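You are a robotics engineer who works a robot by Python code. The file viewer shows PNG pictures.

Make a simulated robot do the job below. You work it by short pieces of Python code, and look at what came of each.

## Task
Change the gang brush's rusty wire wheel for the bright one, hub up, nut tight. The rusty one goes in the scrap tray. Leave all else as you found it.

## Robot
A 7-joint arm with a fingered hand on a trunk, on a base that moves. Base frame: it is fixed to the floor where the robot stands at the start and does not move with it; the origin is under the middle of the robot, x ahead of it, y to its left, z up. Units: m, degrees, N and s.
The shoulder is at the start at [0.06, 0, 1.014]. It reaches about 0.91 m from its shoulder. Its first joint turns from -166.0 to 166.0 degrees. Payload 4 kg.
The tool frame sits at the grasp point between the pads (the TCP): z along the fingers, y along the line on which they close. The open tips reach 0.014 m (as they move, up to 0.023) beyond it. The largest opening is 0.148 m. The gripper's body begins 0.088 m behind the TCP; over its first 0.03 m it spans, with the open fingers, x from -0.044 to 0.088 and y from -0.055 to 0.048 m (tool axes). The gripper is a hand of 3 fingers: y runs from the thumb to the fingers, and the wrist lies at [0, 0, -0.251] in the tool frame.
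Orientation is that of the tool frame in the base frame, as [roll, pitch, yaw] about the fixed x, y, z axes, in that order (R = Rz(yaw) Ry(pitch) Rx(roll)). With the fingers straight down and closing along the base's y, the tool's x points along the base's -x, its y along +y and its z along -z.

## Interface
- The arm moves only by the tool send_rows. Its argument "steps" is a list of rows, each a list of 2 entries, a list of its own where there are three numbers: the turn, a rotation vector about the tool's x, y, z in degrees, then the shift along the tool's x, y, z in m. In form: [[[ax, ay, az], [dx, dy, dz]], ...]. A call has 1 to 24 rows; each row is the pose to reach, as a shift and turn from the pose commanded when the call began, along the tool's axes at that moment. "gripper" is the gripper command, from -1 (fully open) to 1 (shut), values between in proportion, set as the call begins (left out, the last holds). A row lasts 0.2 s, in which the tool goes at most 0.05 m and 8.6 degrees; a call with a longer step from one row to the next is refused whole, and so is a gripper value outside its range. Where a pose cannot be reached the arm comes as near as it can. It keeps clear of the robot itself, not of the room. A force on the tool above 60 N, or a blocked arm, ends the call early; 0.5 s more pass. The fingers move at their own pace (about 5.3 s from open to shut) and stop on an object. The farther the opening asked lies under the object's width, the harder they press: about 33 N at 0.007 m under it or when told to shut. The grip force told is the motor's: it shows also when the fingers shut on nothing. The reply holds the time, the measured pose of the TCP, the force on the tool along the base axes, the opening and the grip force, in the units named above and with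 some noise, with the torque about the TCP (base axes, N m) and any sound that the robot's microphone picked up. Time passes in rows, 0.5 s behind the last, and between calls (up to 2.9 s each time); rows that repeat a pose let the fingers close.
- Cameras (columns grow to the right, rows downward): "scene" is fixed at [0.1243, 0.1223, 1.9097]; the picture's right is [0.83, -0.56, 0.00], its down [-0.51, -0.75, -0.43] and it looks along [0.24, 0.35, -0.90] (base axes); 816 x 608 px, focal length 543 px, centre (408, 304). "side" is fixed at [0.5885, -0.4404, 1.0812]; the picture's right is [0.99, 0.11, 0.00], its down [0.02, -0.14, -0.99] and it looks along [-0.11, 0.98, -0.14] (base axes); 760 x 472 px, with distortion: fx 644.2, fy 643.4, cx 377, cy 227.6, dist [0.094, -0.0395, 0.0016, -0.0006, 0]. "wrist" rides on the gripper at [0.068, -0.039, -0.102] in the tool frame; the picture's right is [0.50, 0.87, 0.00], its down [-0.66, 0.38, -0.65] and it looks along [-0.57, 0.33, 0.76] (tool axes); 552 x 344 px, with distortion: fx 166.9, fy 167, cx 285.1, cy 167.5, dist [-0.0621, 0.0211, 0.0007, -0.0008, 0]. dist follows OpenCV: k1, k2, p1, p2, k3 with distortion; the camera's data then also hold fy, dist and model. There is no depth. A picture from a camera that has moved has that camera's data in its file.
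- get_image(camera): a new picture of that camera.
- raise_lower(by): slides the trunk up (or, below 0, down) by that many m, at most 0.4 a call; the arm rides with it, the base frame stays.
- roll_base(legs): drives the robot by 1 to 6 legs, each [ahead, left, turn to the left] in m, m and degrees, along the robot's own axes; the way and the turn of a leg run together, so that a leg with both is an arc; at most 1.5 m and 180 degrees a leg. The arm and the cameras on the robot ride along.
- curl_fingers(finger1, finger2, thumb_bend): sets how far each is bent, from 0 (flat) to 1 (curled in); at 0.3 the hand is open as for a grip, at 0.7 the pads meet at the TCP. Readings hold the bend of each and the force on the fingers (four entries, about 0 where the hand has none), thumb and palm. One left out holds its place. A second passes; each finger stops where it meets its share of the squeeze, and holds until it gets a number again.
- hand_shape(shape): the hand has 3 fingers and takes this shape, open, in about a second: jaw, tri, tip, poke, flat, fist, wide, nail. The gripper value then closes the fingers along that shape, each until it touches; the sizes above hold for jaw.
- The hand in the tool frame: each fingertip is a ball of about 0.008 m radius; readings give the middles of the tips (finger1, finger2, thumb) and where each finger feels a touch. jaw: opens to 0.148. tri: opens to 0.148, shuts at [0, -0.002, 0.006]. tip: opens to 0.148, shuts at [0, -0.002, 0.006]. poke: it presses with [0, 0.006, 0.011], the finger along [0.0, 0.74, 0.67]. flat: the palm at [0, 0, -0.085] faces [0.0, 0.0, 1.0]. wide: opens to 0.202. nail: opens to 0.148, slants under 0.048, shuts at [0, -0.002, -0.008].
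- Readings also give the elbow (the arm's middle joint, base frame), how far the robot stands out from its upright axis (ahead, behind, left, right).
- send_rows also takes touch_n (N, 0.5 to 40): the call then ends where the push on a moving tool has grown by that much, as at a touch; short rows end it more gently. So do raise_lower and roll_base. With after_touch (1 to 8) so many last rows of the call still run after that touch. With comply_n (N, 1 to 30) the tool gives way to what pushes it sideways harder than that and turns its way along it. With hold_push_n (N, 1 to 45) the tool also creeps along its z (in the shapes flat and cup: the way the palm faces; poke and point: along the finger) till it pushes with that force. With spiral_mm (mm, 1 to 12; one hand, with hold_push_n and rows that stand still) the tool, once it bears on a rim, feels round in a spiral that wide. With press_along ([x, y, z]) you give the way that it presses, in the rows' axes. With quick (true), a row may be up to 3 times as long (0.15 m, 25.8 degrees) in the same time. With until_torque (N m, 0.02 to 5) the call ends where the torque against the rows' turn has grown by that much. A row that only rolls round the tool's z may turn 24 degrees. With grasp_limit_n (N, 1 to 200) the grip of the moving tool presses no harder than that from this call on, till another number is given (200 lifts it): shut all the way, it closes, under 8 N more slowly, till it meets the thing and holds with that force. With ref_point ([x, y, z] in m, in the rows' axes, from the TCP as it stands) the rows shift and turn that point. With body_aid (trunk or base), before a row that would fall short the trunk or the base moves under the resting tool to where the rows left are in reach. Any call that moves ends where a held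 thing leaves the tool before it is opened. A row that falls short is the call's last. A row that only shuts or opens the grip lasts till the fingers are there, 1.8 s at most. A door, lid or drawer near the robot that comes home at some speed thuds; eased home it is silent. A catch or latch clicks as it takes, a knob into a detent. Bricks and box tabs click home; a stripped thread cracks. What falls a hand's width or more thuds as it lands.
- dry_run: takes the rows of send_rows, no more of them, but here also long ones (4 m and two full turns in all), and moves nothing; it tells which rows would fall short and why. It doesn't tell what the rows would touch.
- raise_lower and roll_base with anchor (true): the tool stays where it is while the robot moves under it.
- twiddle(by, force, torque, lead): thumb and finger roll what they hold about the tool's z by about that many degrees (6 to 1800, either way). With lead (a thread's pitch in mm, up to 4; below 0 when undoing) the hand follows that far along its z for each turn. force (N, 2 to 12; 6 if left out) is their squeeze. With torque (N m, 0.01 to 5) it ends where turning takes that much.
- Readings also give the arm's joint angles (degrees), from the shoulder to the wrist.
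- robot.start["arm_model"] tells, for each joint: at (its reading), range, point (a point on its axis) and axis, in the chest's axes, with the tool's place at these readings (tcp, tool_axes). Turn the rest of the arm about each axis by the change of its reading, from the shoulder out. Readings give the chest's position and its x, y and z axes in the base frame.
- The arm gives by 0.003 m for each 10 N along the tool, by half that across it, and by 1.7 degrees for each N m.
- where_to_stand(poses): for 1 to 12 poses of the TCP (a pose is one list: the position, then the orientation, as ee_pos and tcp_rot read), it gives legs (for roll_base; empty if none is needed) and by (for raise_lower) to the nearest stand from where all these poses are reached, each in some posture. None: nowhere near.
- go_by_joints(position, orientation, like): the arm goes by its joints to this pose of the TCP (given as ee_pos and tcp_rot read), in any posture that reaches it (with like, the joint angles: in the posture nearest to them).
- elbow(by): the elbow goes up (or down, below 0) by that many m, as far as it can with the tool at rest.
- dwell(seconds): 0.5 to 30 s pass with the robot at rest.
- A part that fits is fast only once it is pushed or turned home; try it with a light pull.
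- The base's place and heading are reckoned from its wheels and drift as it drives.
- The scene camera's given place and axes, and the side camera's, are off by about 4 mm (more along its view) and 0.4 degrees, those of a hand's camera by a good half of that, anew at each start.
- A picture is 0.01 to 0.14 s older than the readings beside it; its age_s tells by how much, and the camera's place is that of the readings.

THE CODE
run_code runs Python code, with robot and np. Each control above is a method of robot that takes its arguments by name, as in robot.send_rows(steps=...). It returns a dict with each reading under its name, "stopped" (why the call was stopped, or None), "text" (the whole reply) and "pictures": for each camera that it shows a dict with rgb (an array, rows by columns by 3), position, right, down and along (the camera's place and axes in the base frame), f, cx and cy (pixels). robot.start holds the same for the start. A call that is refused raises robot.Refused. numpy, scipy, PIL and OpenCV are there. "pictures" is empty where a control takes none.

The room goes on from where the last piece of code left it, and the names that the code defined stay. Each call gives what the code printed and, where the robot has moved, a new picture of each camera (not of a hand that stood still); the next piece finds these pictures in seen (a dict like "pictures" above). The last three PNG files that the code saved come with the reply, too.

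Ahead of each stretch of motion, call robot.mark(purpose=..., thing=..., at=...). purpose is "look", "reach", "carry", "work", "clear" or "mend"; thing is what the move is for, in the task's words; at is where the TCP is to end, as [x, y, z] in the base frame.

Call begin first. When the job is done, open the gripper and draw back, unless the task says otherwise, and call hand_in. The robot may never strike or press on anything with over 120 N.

Request:
begin()

```text
The code runs in /workdir/runs/start0.
t: 0.0
ee_pos: [0.2889, 0.272, 1.0718]
tcp_rot: [-179.9, 0.0, 180.0]
wrist_force: [-0.5, -0.1, 0.3]
ft_torque: [0.03, 0.04, -0.05]
gripper_width: 0.1478
finger_force: 0.1
shape: jaw
bend: [0.3, 0.3, 0.3]
finger forces: [0.0, 0.0, 0.1, 0.1, 0.0, 0.0]
fingertips: [[0.0713, 0.0409, 0.0054], [-0.0714, 0.0407, 0.0054], [0.0007, -0.0823, 0.0066]]
joint angles: [-43.2, -1.1, 6.5, 102.4, 0.1, 78.6, -40.3]
elbow: [0.079, 0.0238, 1.3527]
trunk travel left (down, up): [-0.449, 0.141]
robot x, y, heading: [0.0008, 0.0014, 0.4]
stands out: [0.371, 0.285, 0.335, 0.261]
chest position: [0.0008, 0.0005, 1.0146]
chest axes: [[1.0, 0.0, 0.0], [0.0, 1.0, -0.0001], [0.0, 0.0001, 1.0]]
at 0 s; pictures: scene, wrist, side
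```

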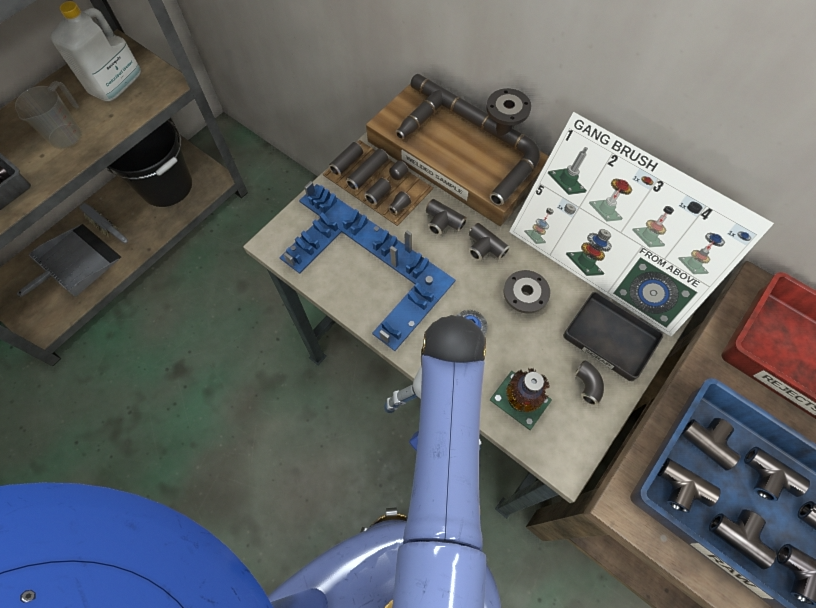

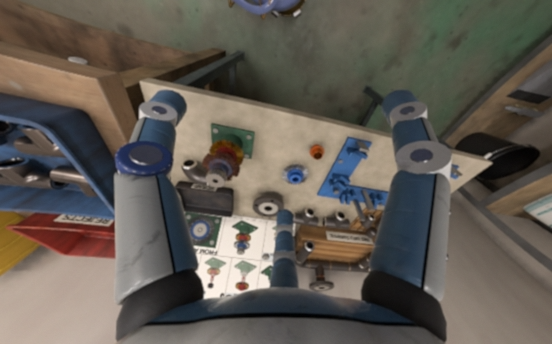

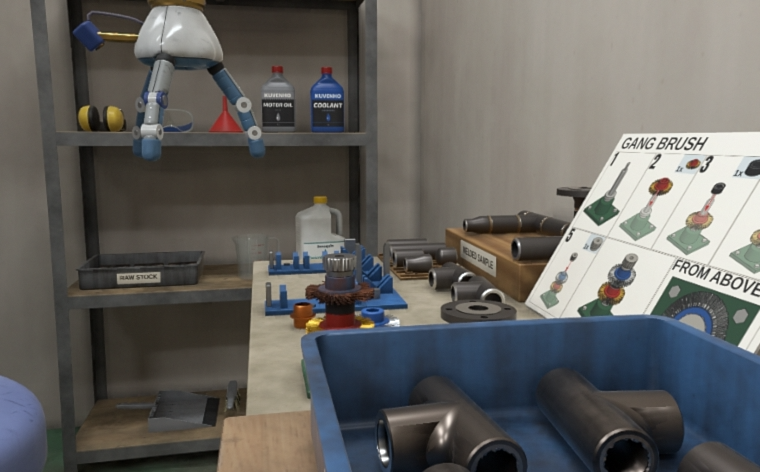

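```python
from PIL import Image
import cv2
P=robot.start['pictures']
print({k:(type(v), list(v.keys())) for k,v in P.items()})
print([k for k in robot.start.keys()])
def crop(img,box,s,name):
    im=Image.fromarray(img).crop(box)
    im=im.resize((int(im.width*s),int(im.height*s)),Image.LANCZOS); im.save(name)
crop(P['scene']['rgb'],(500,100,790,350),4.5,'a.png')
crop(P['scene']['rgb'],(430,260,680,450),5,'b.png')
crop(P['side']['rgb'],(270,220,430,350),8,'c.png')
print(robot.start['arm_model'])
```

```text
{'scene': (<class 'dict'>, ['position', 'right', 'down', 'along', 'f', 'cx', 'cy', 'age_s', 'rgb']), 'wrist': (<class 'dict'>, ['position', 'right', 'down', 'along', 'f', 'cx', 'cy', 'fy', 'dist', 'model', 'age_s', 'rgb']), 'side': (<class 'dict'>, ['position', 'right', 'down', 'along', 'f', 'cx', 'cy', 'fy', 'dist', 'model', 'age_s', 'rgb'])}
['stopped', 'text', 't', 'ee_pos', 'tcp_rot', 'wrist_force', 'ft_torque', 'gripper_width', 'finger_force', 'shape', 'bend', 'finger forces', 'fingertips', 'joint angles', 'elbow', 'trunk travel left (down, up)', 'robot x, y, heading', 'stands out', 'chest position', 'chest axes', 'pictures', 'arm_model']
{'at': [-43.22, -1.07, 6.5, 102.4, 0.12, 78.65, -40.31], 'range': [[-164.0, 164.0], [-84.0, 118.0], [-147.0, 147.0], [2.0, 147.0], [-164.0, 164.0], [-115.0, 115.0], [-172.0, 172.0]], 'point': [[0.06, -0.0001, -0.1617], [0.06, -0.0001, 0.0002], [0.0586, -0.0014, 0.1012], [0.079, 0.0234, 0.3374], [0.1493, 0.1063, 0.3529], [0.2887, 0.2707, 0.3096], [0.2887, 0.2707, 0.2396]], 'axis': [[0.0, 0.0001, -1.0], [-0.6848, 0.7287, 0.0001], [-0.0135, -0.0129, 0.9998], [-0.7629, 0.6465, -0.002], [0.6342, 0.7477, -0.1966], [-0.7626, 0.6468, 0.0], [0.0001, 0.0001, -1.0]], 'slides': [False, False, False, False, False, False, False], 'tcp': [0.2888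, 0.2708, 0.0589], 'tool_axes': [[-1.0, -0.0001, -0.0001], [-0.0001, 1.0, 0.0001], [0.0001, 0.0001, -1.0]]}
at 0 s; pictures: a.png, b.png, c.png
```

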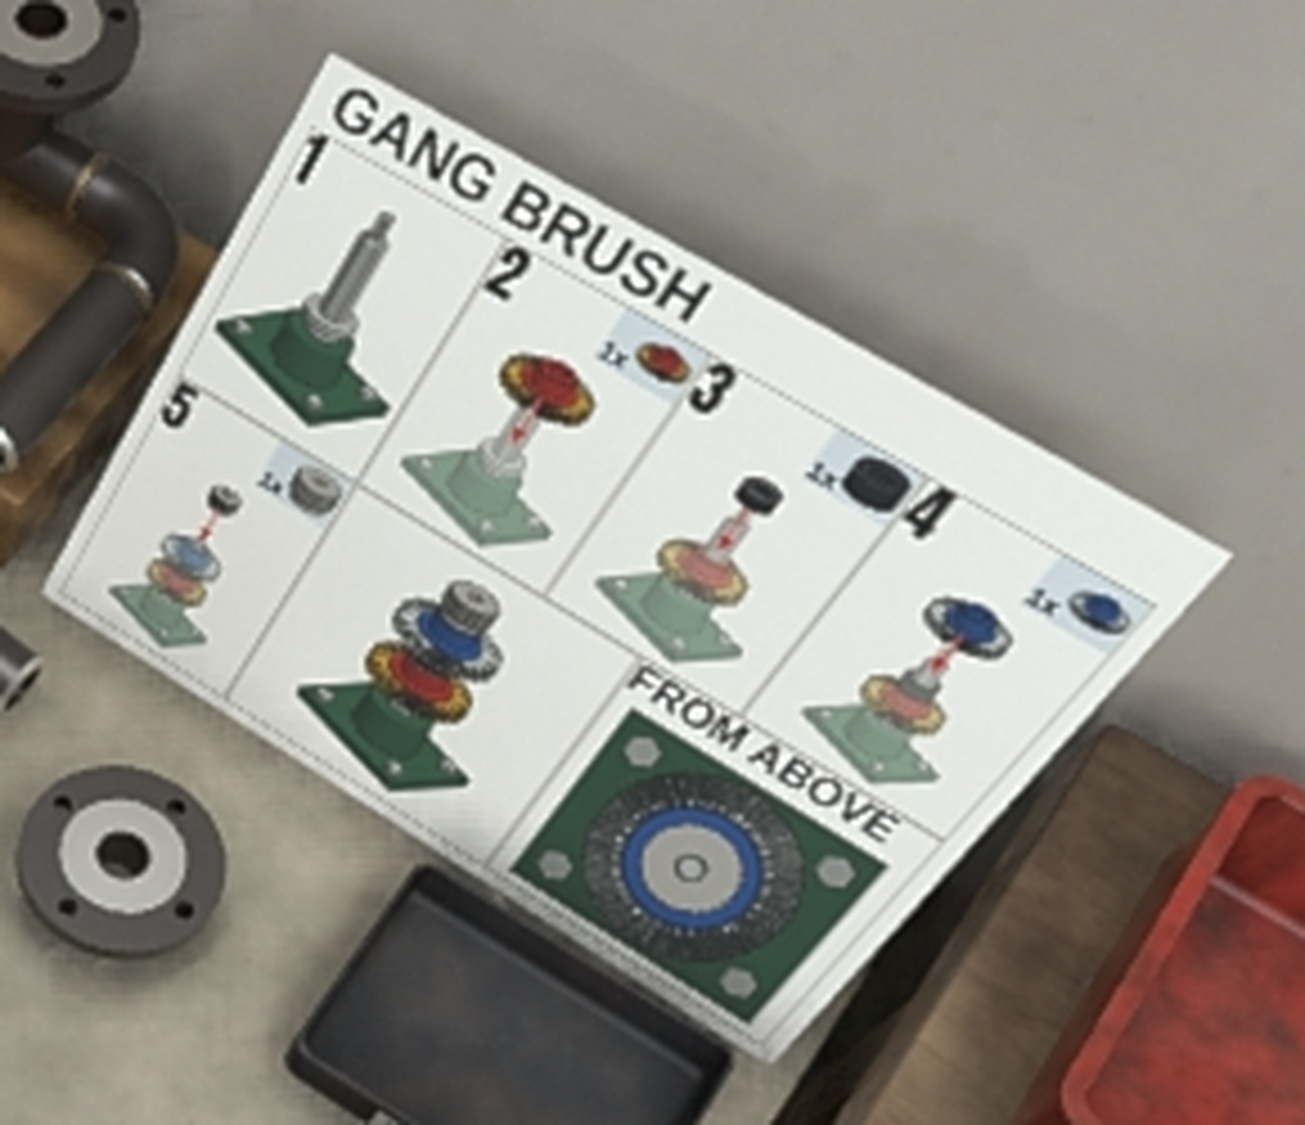

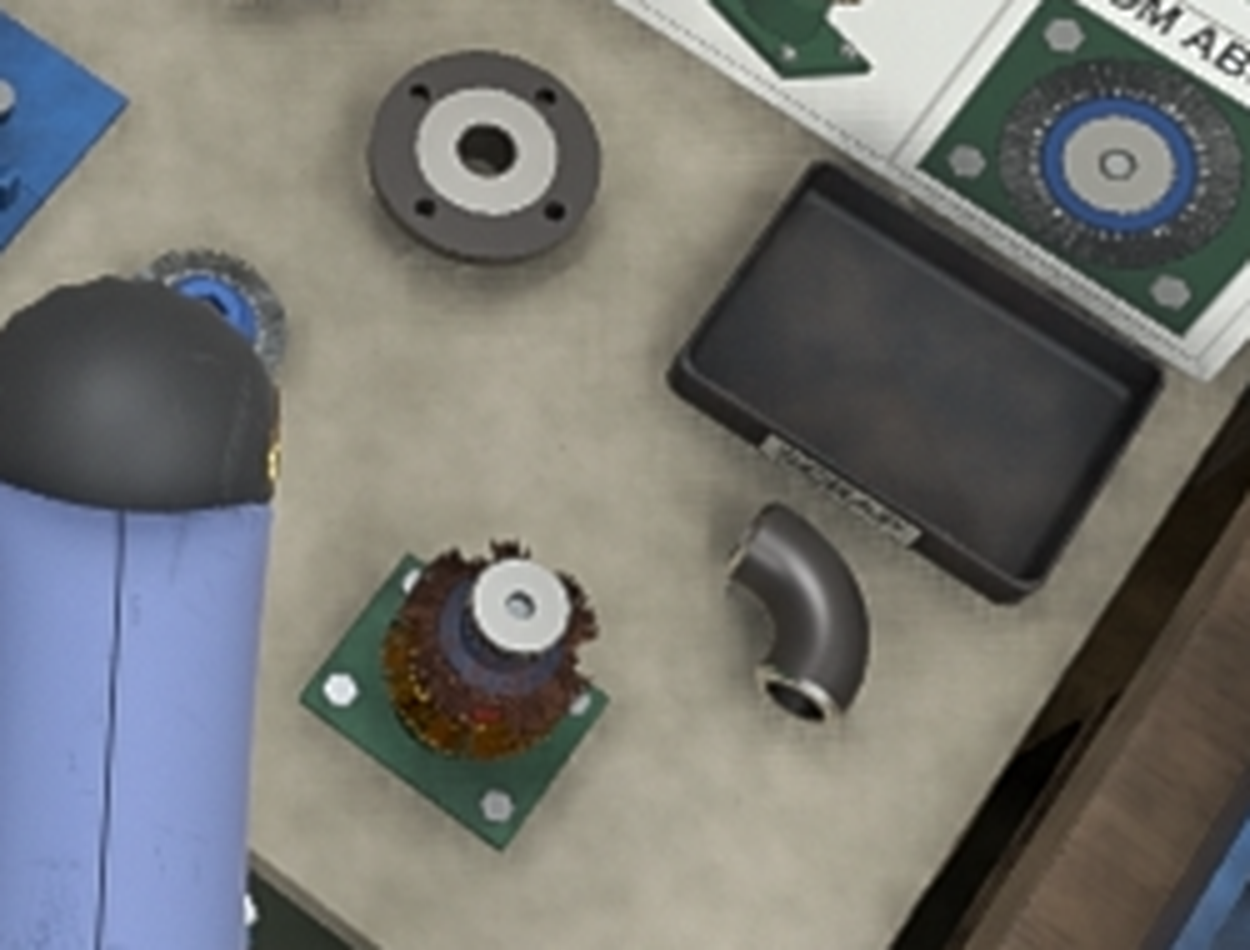

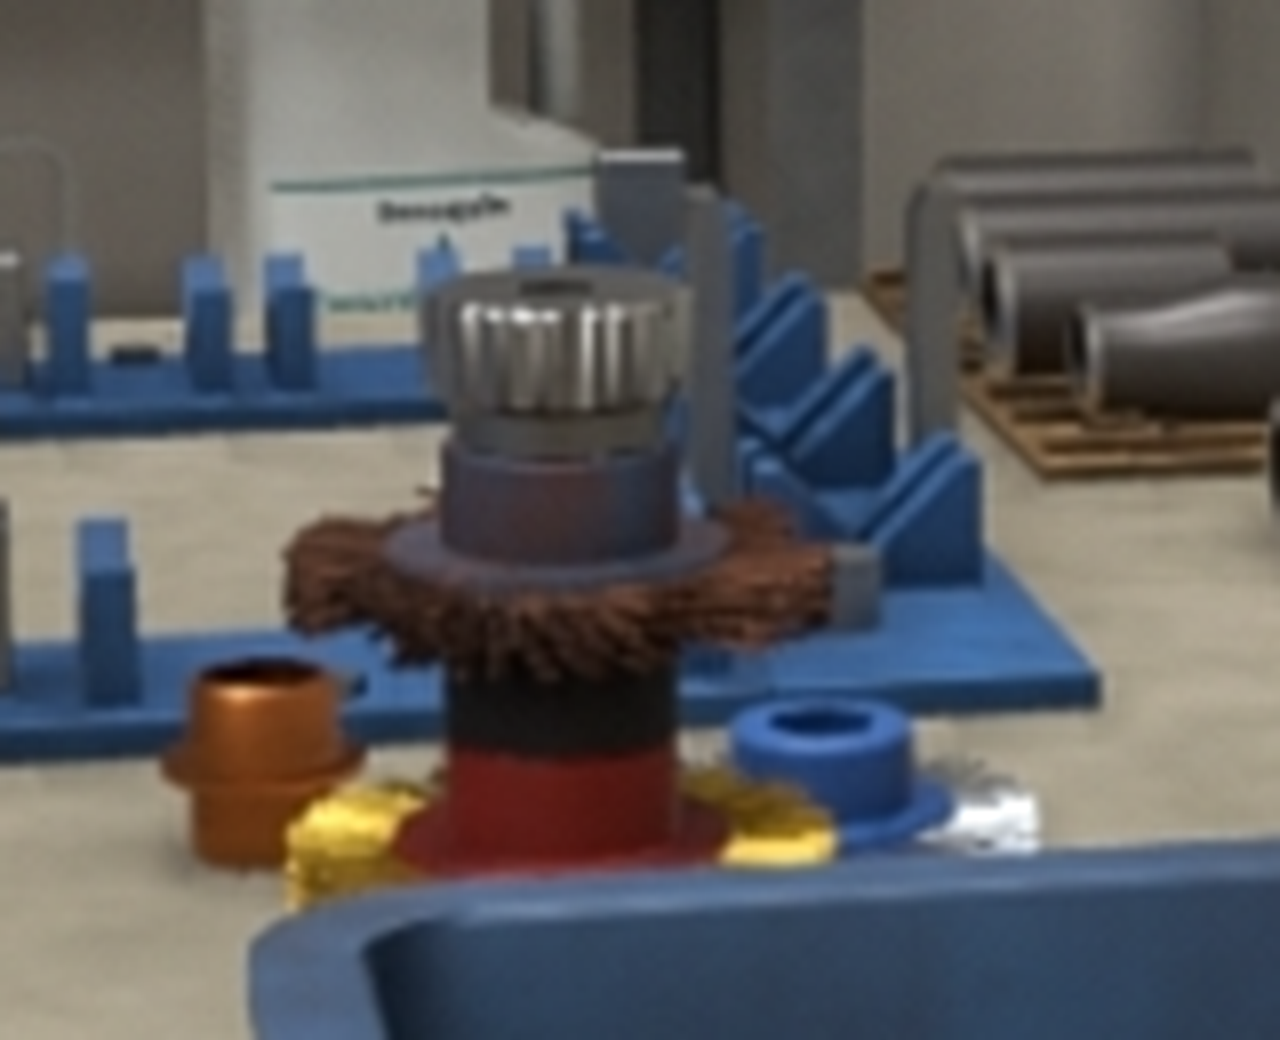

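```python
from scipy.spatial.transform import Rotation as Rot
def K(c): return np.array([[c['f'],0,c['cx']],[0,c.get('fy',c['f']),c['cy']],[0,0,1.]])
def D(c): return np.array(c.get('dist',[0,0,0,0,0]),float)
def Rc(c): return np.array([c['right'],c['down'],c['along']],float)
def ray(c,u,v):
    p=cv2.undistortPointsIter(np.array([[[u,v]]],float),K(c),D(c),None,None,(cv2.TERM_CRITERIA_COUNT|cv2.TERM_CRITERIA_EPS,100,1e-9))[0,0]
    d=Rc(c).T@np.array([p[0],p[1],1.]); return np.array(c['position'],float),d/np.linalg.norm(d)
def onz(c,u,v,z):
    o,d=ray(c,u,v); return o+d*(z-o[2])/d[2]
def proj(c,X):
    X=np.atleast_2d(np.array(X,float)); q=(X-np.array(c['position']))@Rc(c).T
    return cv2.projectPoints(q,np.zeros(3),np.zeros(3),K(c),D(c))[0][:,0]
def tri(*obs):
    A=np.zeros((3,3));b=np.zeros(3);rs=[]
    for c,u,v in obs:
        o,d=ray(c,u,v);M=np.eye(3)-np.outer(d,d);A+=M;b+=M@o;rs.append((o,M))
    X=np.linalg.solve(A,b); return X,[np.linalg.norm(M@(X-o)) for o,M in rs]
for k in P: print(k,{a:b for a,b in P[k].items() if a!='rgb'})
def avg(cam,n=8):
    ims=[]
    for i in range(n):
        r=robot.get_image(camera=cam); c=r['pictures'][cam]; ims.append(c['rgb'].astype(float))
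    c=dict(c); c['rgb']=np.clip(np.mean(ims,0)+.5,0,255).astype(np.uint8); return c,r
S0,r=avg('scene');D0,r=avg('side');W0,r=avg('wrist')
print(r['text'])
crop(W0['rgb'],(180,100,360,230),7,'a.png')
crop(S0['rgb'],(485,355,565,435),14,'b.png')
crop(D0['rgb'],(540,125,760,345),5,'c.png')
print(tri((S0,430+520/5-.5,260+605/5-.5),(D0,270+557/8-.5,220+287/8-.5)))
```

```text
scene {'position': array([0.1243, 0.1223, 1.9097]), 'right': array([ 0.8251, -0.565 ,  0.    ]), 'down': array([-0.5108, -0.7459, -0.4274]), 'along': array([ 0.2415,  0.3527, -0.904 ]), 'f': 543.1, 'cx': 408.0, 'cy': 304.0, 'age_s': 0.052}
wrist {'position': array([0.2211, 0.2322, 1.1735]), 'right': array([-4.999e-01,  8.661e-01,  3.000e-04]), 'down': array([0.6542, 0.3773, 0.6555]), 'along': array([ 0.5677,  0.3279, -0.7552]), 'f': 166.9, 'cx': 285.1, 'cy': 167.5, 'fy': 167.0, 'dist': array([-0.0621,  0.0211,  0.0007, -0.0008,  0.    ]), 'model': 'radial', 'age_s': 0.028}
side {'position': array([ 0.5885, -0.4404,  1.0812]), 'right': array([0.9938, 0.1111, 0.    ]), 'down': array([ 0.0154, -0.1374, -0.9904]), 'along': array([-0.11  ,  0.9843, -0.1382]), 'f': 644.2, 'cx': 377.0, 'cy': 227.6, 'fy': 643.4, 'dist': array([ 0.094 , -0.0395,  0.0016, -0.0006,  0.    ]), 'model': 'radial', 'age_s': 0.02}
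taken
(array([0.47572757, 0.2368215 , 0.95689986]), [np.float64(0.00435273410025602), np.float64(0.004352734100255939)])
at 0 s; pictures: a.png, b.png, c.png
```

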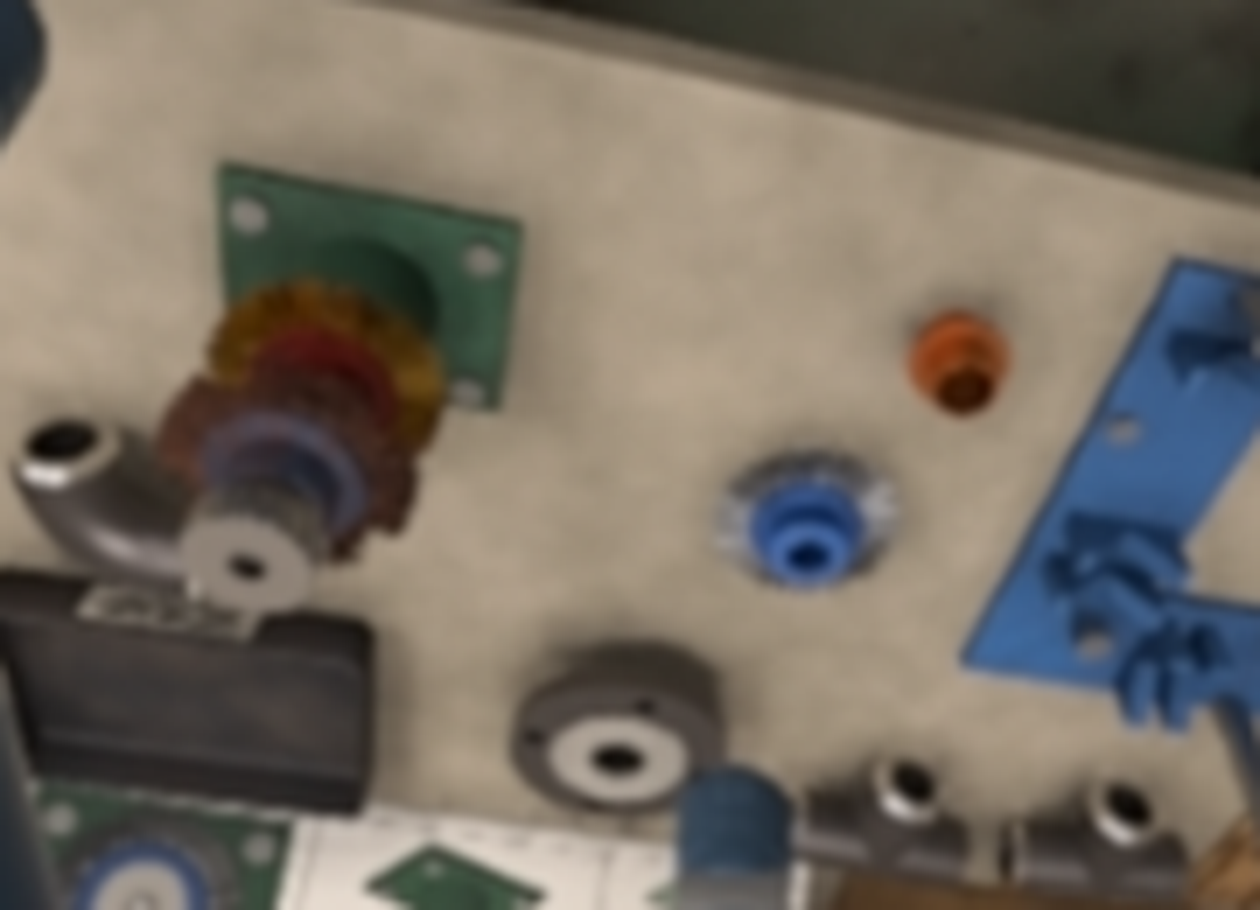

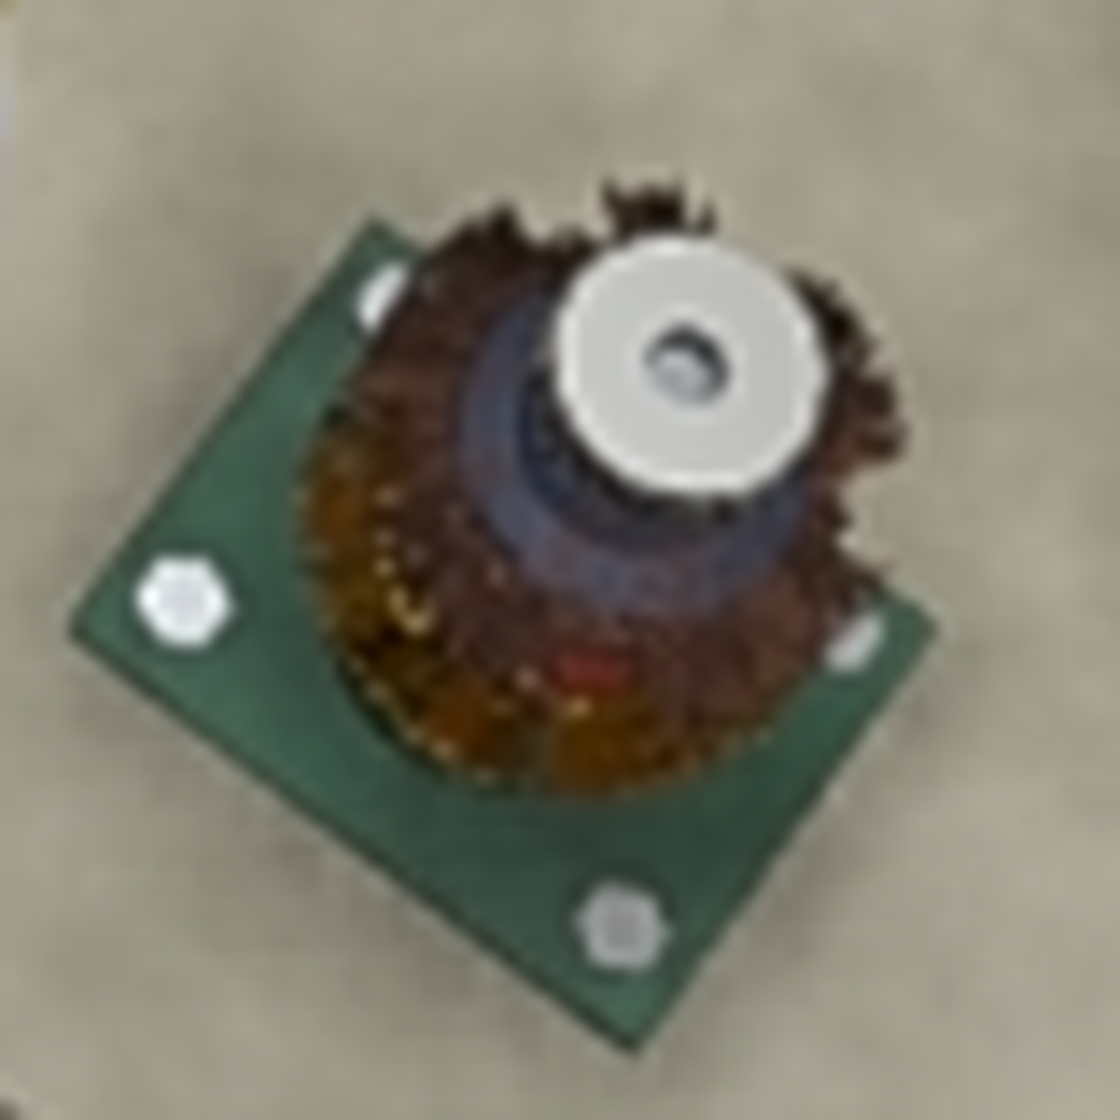

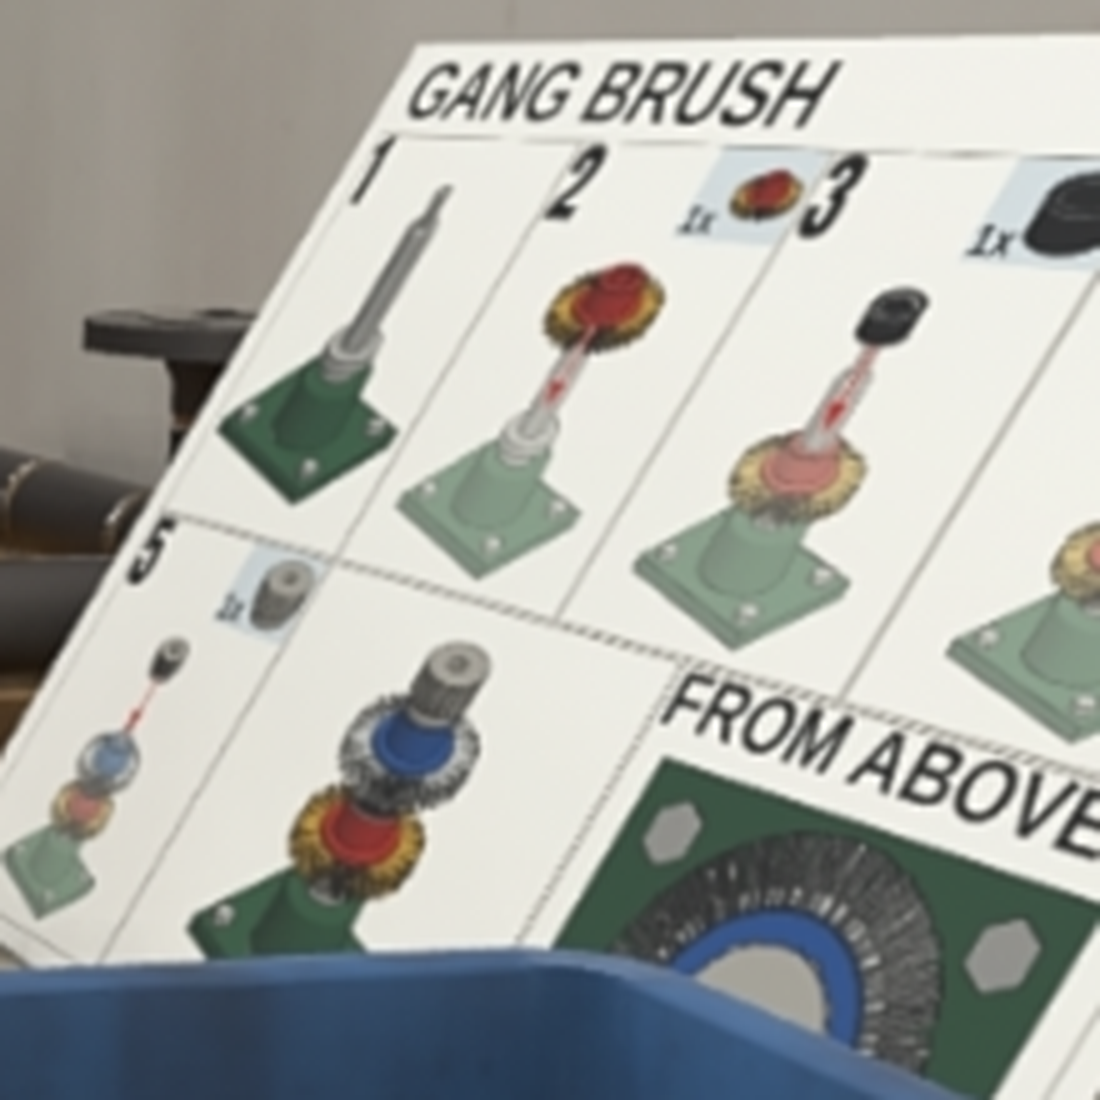

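```python
np.set_printoptions(precision=4,suppress=True)
s=lambda x,y:(S0,485+x/14,355+y/14)
w=lambda x,y:(W0,180+x/7-.5,100+y/7-.5)
d=lambda x,y:(D0,270+x/8-.5,220+y/8-.5)
print('nut',tri(s(686,366),w(246,566),d(557,287)))
print(tri(s(686,366),w(246,566)),tri(w(246,566),d(557,287)))
print('bolt1',tri(s(184,601),w(481,259)))
print('bolt2',tri(s(622,927),w(248,215)))
print('c1',tri(s(68,630),w(524,224)))
print('c2',tri(s(636,1052),w(220,165)))
print('wheel',tri(w(806,554),d(823,720)))
print('orange',tri(w(963,388),d(265,672)))
print('flange',tri(w(618,758),(S0,430+487/5,260+150/5)))
crop(D0['rgb'],(295,245,405,335),12,'a.png')
crop(D0['rgb'],(110,0,290,180),6,'b.png')
crop(W0['rgb'],(0,0,552,344),2.5,'c.png')
```

```text
nut (array([0.4758, 0.2319, 0.9579]), [np.float64(0.005714485432137159), np.float64(0.003417046172951298), np.float64(0.0037438589495331857)])
(array([0.4797, 0.2325, 0.9558]), [np.float64(0.0041835069693908124), np.float64(0.004183506969390762)]) (array([0.474 , 0.2282, 0.9577]), [np.float64(0.001257597918373736), np.float64(0.0012575979183735546)])
bolt1 (array([0.4467, 0.2628, 0.8198]), [np.float64(0.00436646983089965), np.float64(0.004366469830899548)])
bolt2 (array([0.4633, 0.1887, 0.8318]), [np.float64(0.00501975482216256), np.float64(0.005019754822162676)])
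c1 (array([0.4337, 0.2711, 0.8071]), [np.float64(0.0039064945736735236), np.float64(0.003906494573673583)])
c2 (array([0.4555, 0.1744, 0.8239]), [np.float64(0.005088778407472723), np.float64(0.005088778407472743)])
wheel (array([0.487 , 0.416 , 0.8478]), [np.float64(0.0007861328601166227), np.float64(0.0007861328601164125)])
orange (array([0.389 , 0.4176, 0.8528]), [np.float64(0.00041003485891433087), np.float64(0.0004100348589144481)])
flange (array([0.6425, 0.4135, 0.85  ]), [np.float64(0.002837304964122334), np.float64(0.0028373049641224894)])
at 0 s; pictures: a.png, b.png, c.png
```

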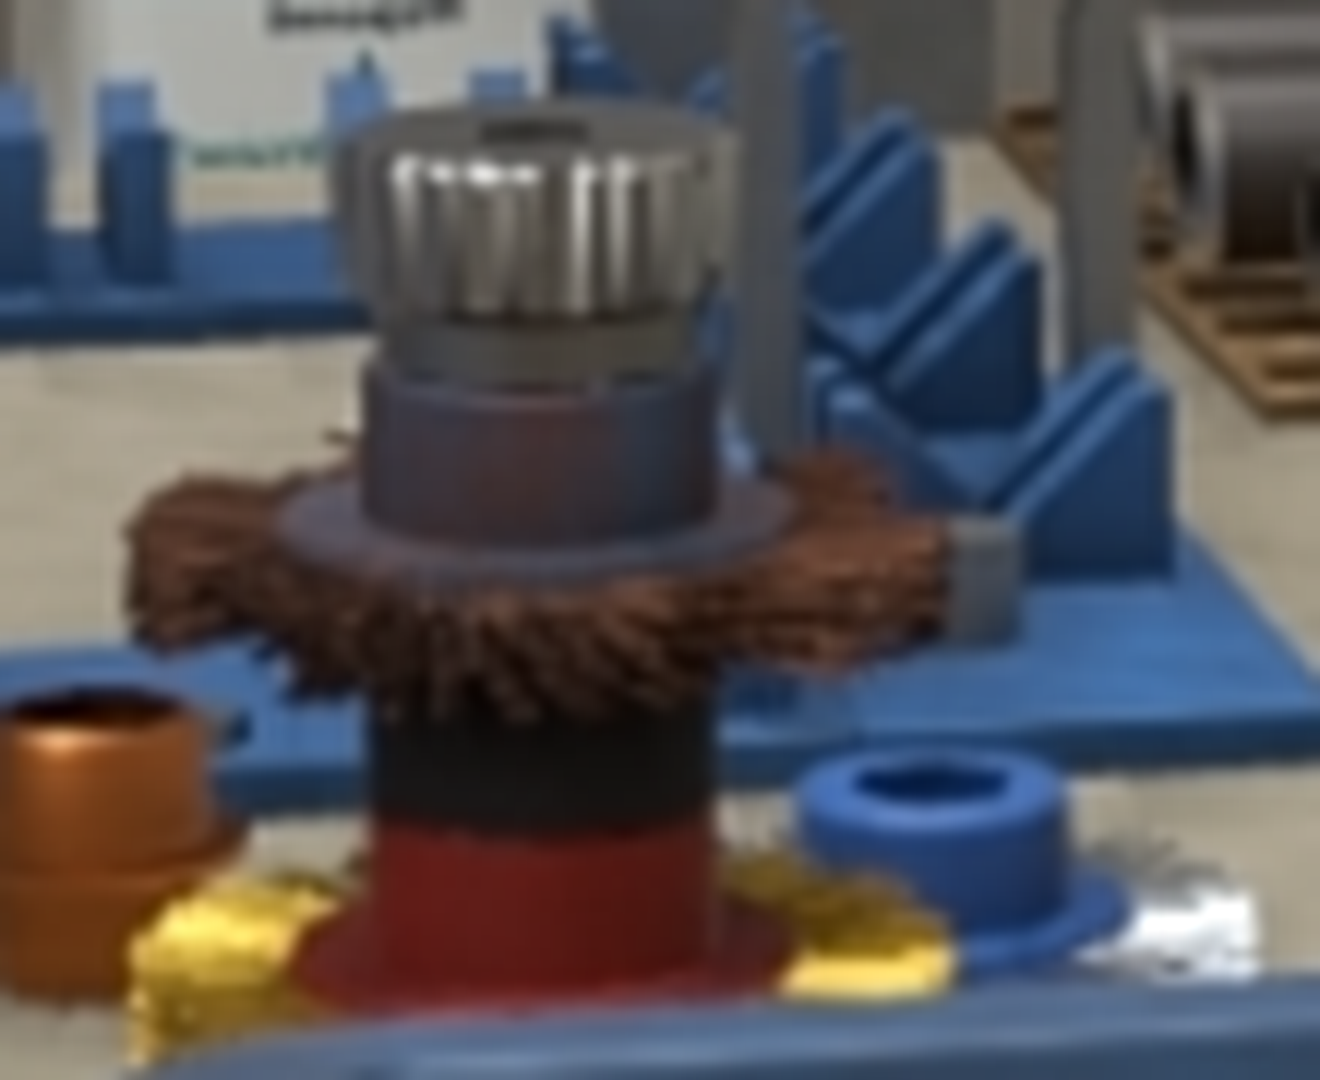

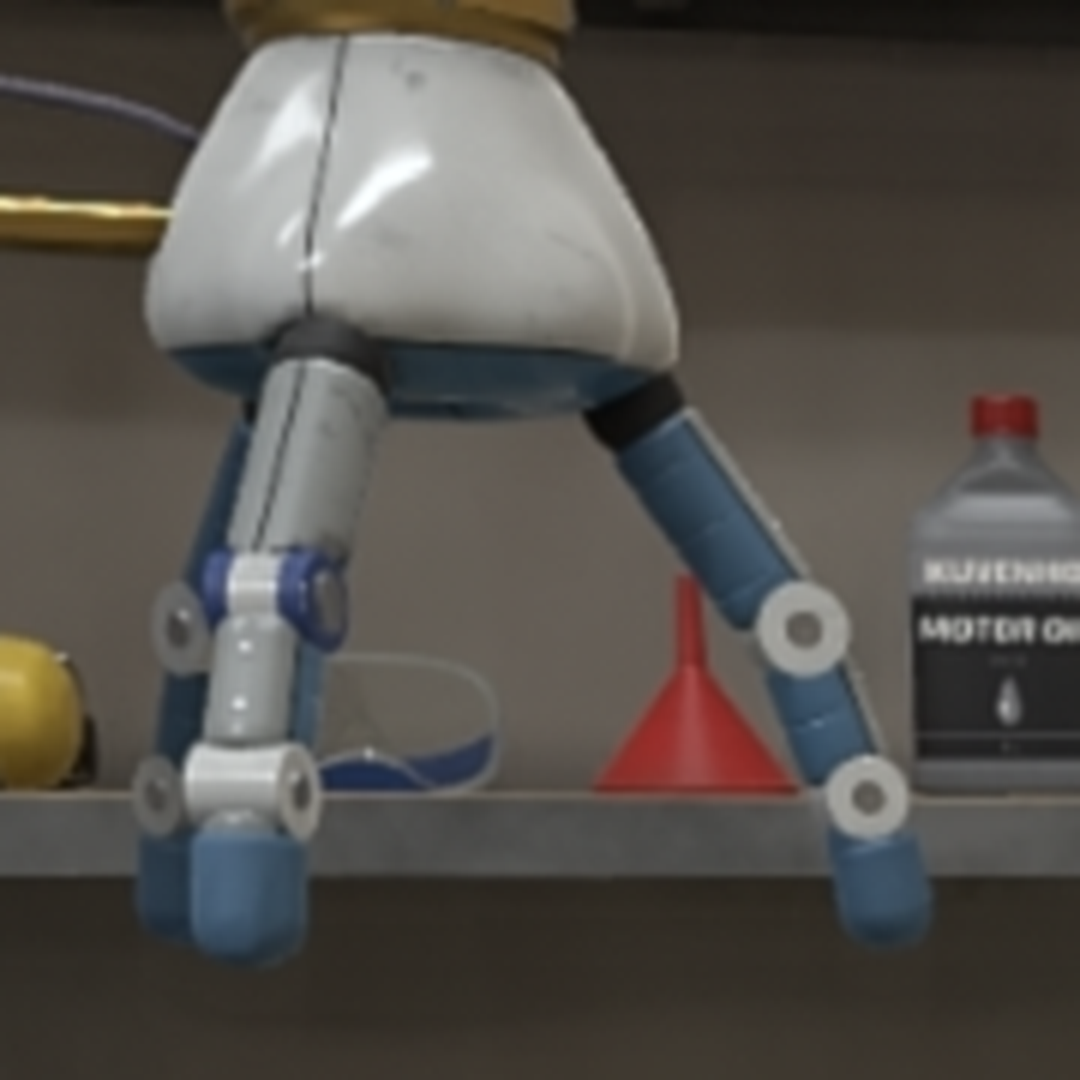

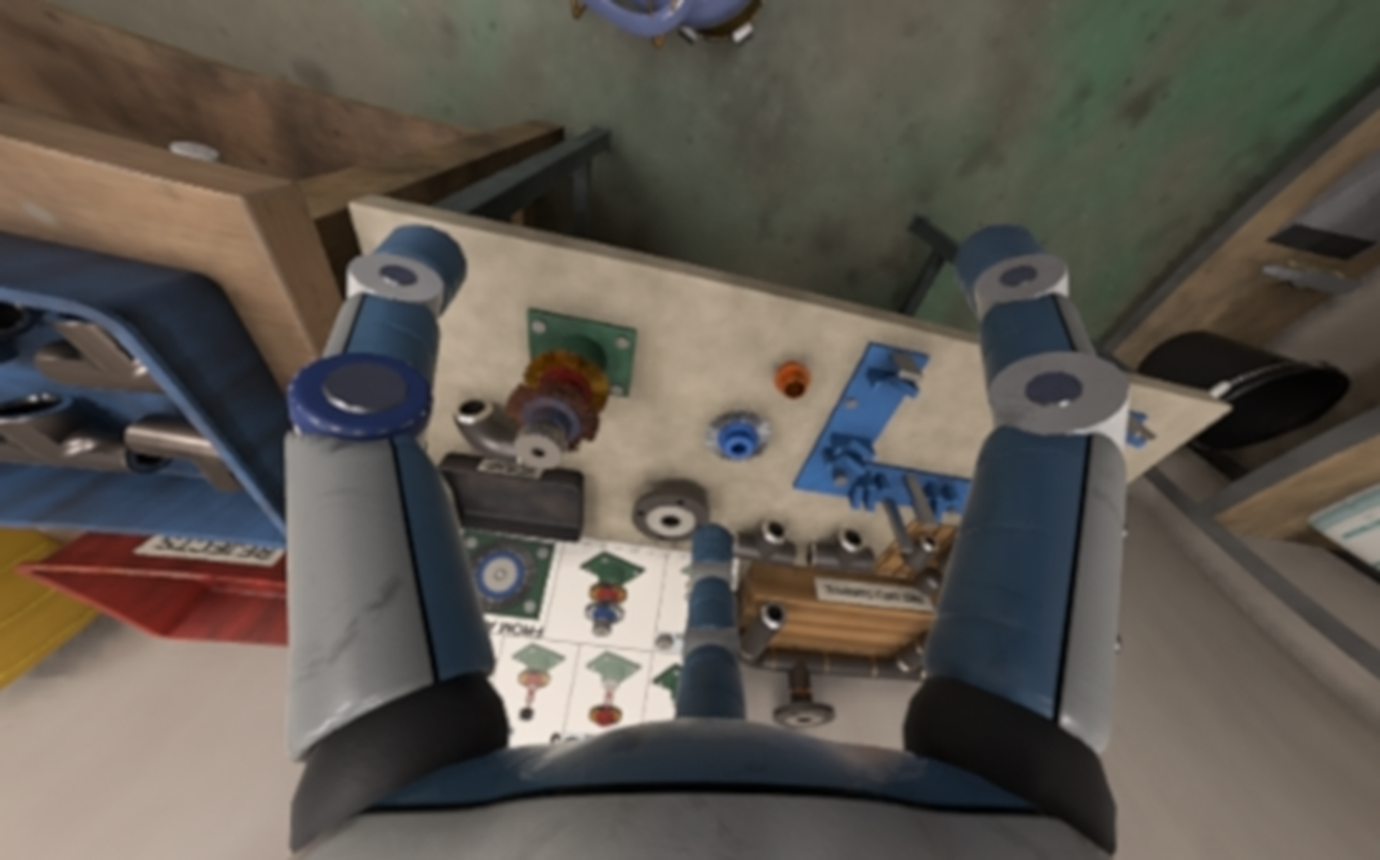

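```python
print(r.keys())
last=robot.start
def Rm(rpy): return Rot.from_euler('xyz',rpy,degrees=True)
def down(yaw): return Rm([180,0,yaw])
def gv(wd): return float(np.clip(1-2*wd/0.148,-1,1))
cmd=[np.array(last['ee_pos']),Rm(last['tcp_rot'])]
def show(r):
    print('stopped:',r['stopped'])
    print(r['text'])
def resync(r):
    cmd[0]=np.array(r['ee_pos']);cmd[1]=Rm(r['tcp_rot'])
def torows(poses):
    p0,R0=cmd
    return [[list(map(float,(R0.inv()*R).as_rotvec(degrees=True))),list(map(float,R0.inv().apply(np.array(p)-p0)))] for p,R in poses]
def path(pts,R1,n,rot_span=(0,1),rad=0.03):
    # polyline with rounded corners, eased timing
    p0,R0=cmd
    P_=[p0]+[np.array(p,float) for p in pts]; Q=[P_[0]]
    for i in range(1,len(P_)-1):
        a,b,c=P_[i-1],P_[i],P_[i+1]
        la,lc=np.linalg.norm(b-a),np.linalg.norm(c-b)
        ra=min(rad,la*.5);rc=min(rad*2,lc*.5)
        A=b+(a-b)/la*ra;C=b+(c-b)/lc*rc
        for t in np.linspace(0,1,15): Q.append((1-t)**2*A+2*t*(1-t)*b+t*t*C)
    Q.append(P_[-1]);Q=np.array(Q)
    L=np.r_[0,np.cumsum(np.linalg.norm(np.diff(Q,axis=0),axis=1)+1e-9)]
    rv=(R0.inv()*R1).as_rotvec();out=[]
    for k in range(1,n+1):
        t=k/n;e=.3*t+.7*(3*t*t-2*t**3)
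        p=np.array([np.interp(e*L[-1],L,Q[:,j]) for j in range(3)])
        u=np.clip((t-rot_span[0])/(rot_span[1]-rot_span[0]),0,1);u=.6*u+.4*(3*u*u-2*u**3)
        out.append((p,R0*Rot.from_rotvec(rv*u)))
    return out
def send(poses,**kw):
    global last
    r=robot.send_rows(steps=torows(poses),**kw); last=r
    if r['stopped'] or any(k in kw for k in('hold_push_n','comply_n')): resync(r)
    else: cmd[0]=np.array(poses[-1][0]);cmd[1]=poses[-1][1]
    return r
tgt=[0.475,0.229,0.992]
ps=path([[0.475,0.229,1.03],tgt],down(180),12)
print(robot.dry_run(steps=torows(ps))['text'])
for p,y in [([0.487,0.416,0.845],180),([0.66,0.2,0.87],180),([0.43,0.33,0.84],180)]:
    print(robot.dry_run(steps=torows([(p,down(y))]))['text'])
robot.mark(purpose='reach',thing='nut',at=[0.475,0.229,0.956])
r=robot.hand_shape(shape='tip')
r=send(ps,gripper=gv(0.07));show(r)
```

```text
dict_keys(['stopped', 'text', 'taken', 'pictures'])
every row is in reach
fingertips at the last pose, as now bent (base frame): [[0.404, 0.269, 0.986], [0.546, 0.269, 0.986], [0.475, 0.146, 0.986]]
every row is in reach
fingertips at the last pose, as now bent (base frame): [[0.416, 0.456, 0.84], [0.558, 0.456, 0.84], [0.487, 0.333, 0.84]]
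every row is in reach
fingertips at the last pose, as now bent (base frame): [[0.589, 0.24, 0.864], [0.731, 0.24, 0.864], [0.66, 0.117, 0.864]]
every row is in reach
fingertips at the last pose, as now bent (base frame): [[0.359, 0.37, 0.835], [0.501, 0.37, 0.835], [0.43, 0.247, 0.834]]
stopped: None
t: 3.8
ee_pos: [0.4764, 0.2277, 0.9927]
tcp_rot: [-179.9, 0.0, 180.0]
wrist_force: [-0.5, -0.8, -0.3]
ft_torque: [-0.02, 0.0, -0.02]
gripper_width: 0.0702
finger_force: 0.0
shape: tip
bend: [0.51, 0.51, 0.51]
finger forces: [0.0, 0.0, 0.0, 0.0, 0.1, 0.1]
fingertips: [[0.037, 0.0219, 0.0056], [-0.0363, 0.0208, 0.006], [-0.0006, -0.0427, 0.0059]]
joint angles: [-29.4, 21.2, -0.8, 87.8, 0.3, 71.0, -61.5]
elbow: [0.1957, 0.0767, 1.314]
joints allow a turn about the tool's z of: [280.0, -120.0]
trunk travel left (down, up): [-0.449, 0.141]
robot x, y, heading: [0.0008, 0.0014, 0.4]
stands out: [0.545, 0.285, 0.335, 0.261]
chest position: [0.0008, 0.0005, 1.0146]
chest axes: [[1.0, 0.0, 0.0], [0.0, 1.0, -0.0001], [0.0, 0.0001, 1.0]]
at 4 s; pictures: scene, wrist, side
```

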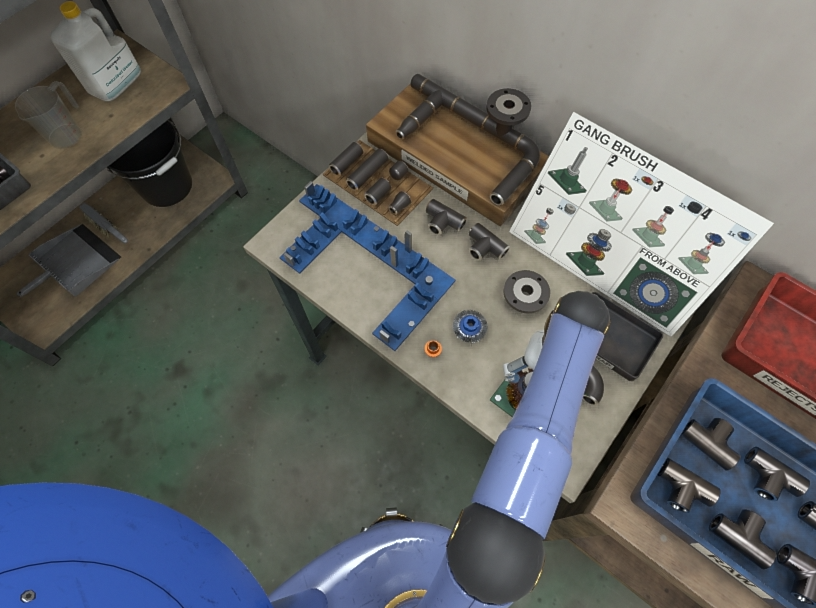

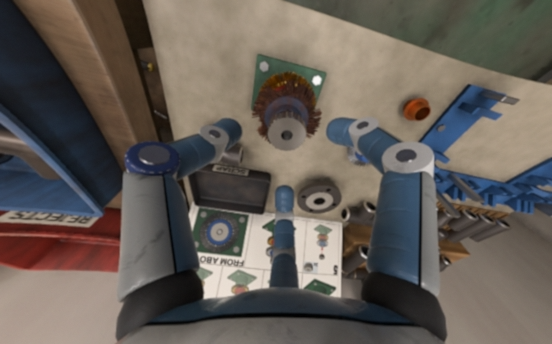

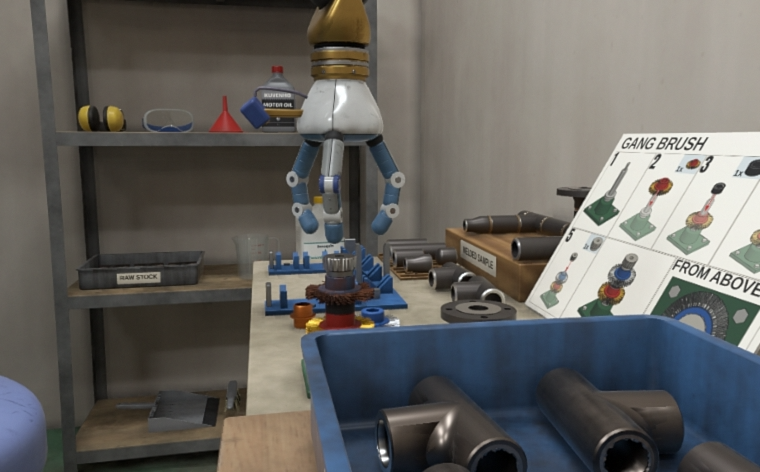

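```python
def avg(cam,n=8):
    ims=[];ps=[]
    for i in range(n):
        r=robot.get_image(camera=cam); c=r['pictures'][cam]; ims.append(c['rgb'].astype(float)); ps.append(np.r_[c['position'],c['right'],c['down'],c['along']])
    c=dict(c); c['rgb']=np.clip(np.mean(ims,0)+.5,0,255).astype(np.uint8); c['fl']=np.mean(ims,0)
    m=np.mean(ps,0);c['position'],c['right'],c['down'],c['along']=m[:3],m[3:6],m[6:9],m[9:]; c['sd']=np.std(ps,0)[:3]
    return c
S1=avg('scene');D1=avg('side');W1=avg('wrist');r1=last
print(W1['position'],W1['sd'],seen['wrist']['position'])
camoff=Rm(robot.start['tcp_rot']).inv().apply(W0['position']-np.array(robot.start['ee_pos']))
print(camoff, Rm(r1['tcp_rot']).inv().apply(W1['position']-np.array(r1['ee_pos'])))
crop(W1['rgb'],(205,45,375,215),7,'a.png')
crop(S1['rgb'],(446,302,496,352),20,'b.png')
crop(D1['rgb'],(280,165,410,305),8,'c.png')
```

```text
[0.4062 0.1885 1.0949] [0. 0. 0.] [0.4062 0.1885 1.0949]
[ 0.0678 -0.04   -0.1016] [ 0.0702 -0.0394 -0.1021]
at 4 s; pictures: a.png, b.png, c.png
```

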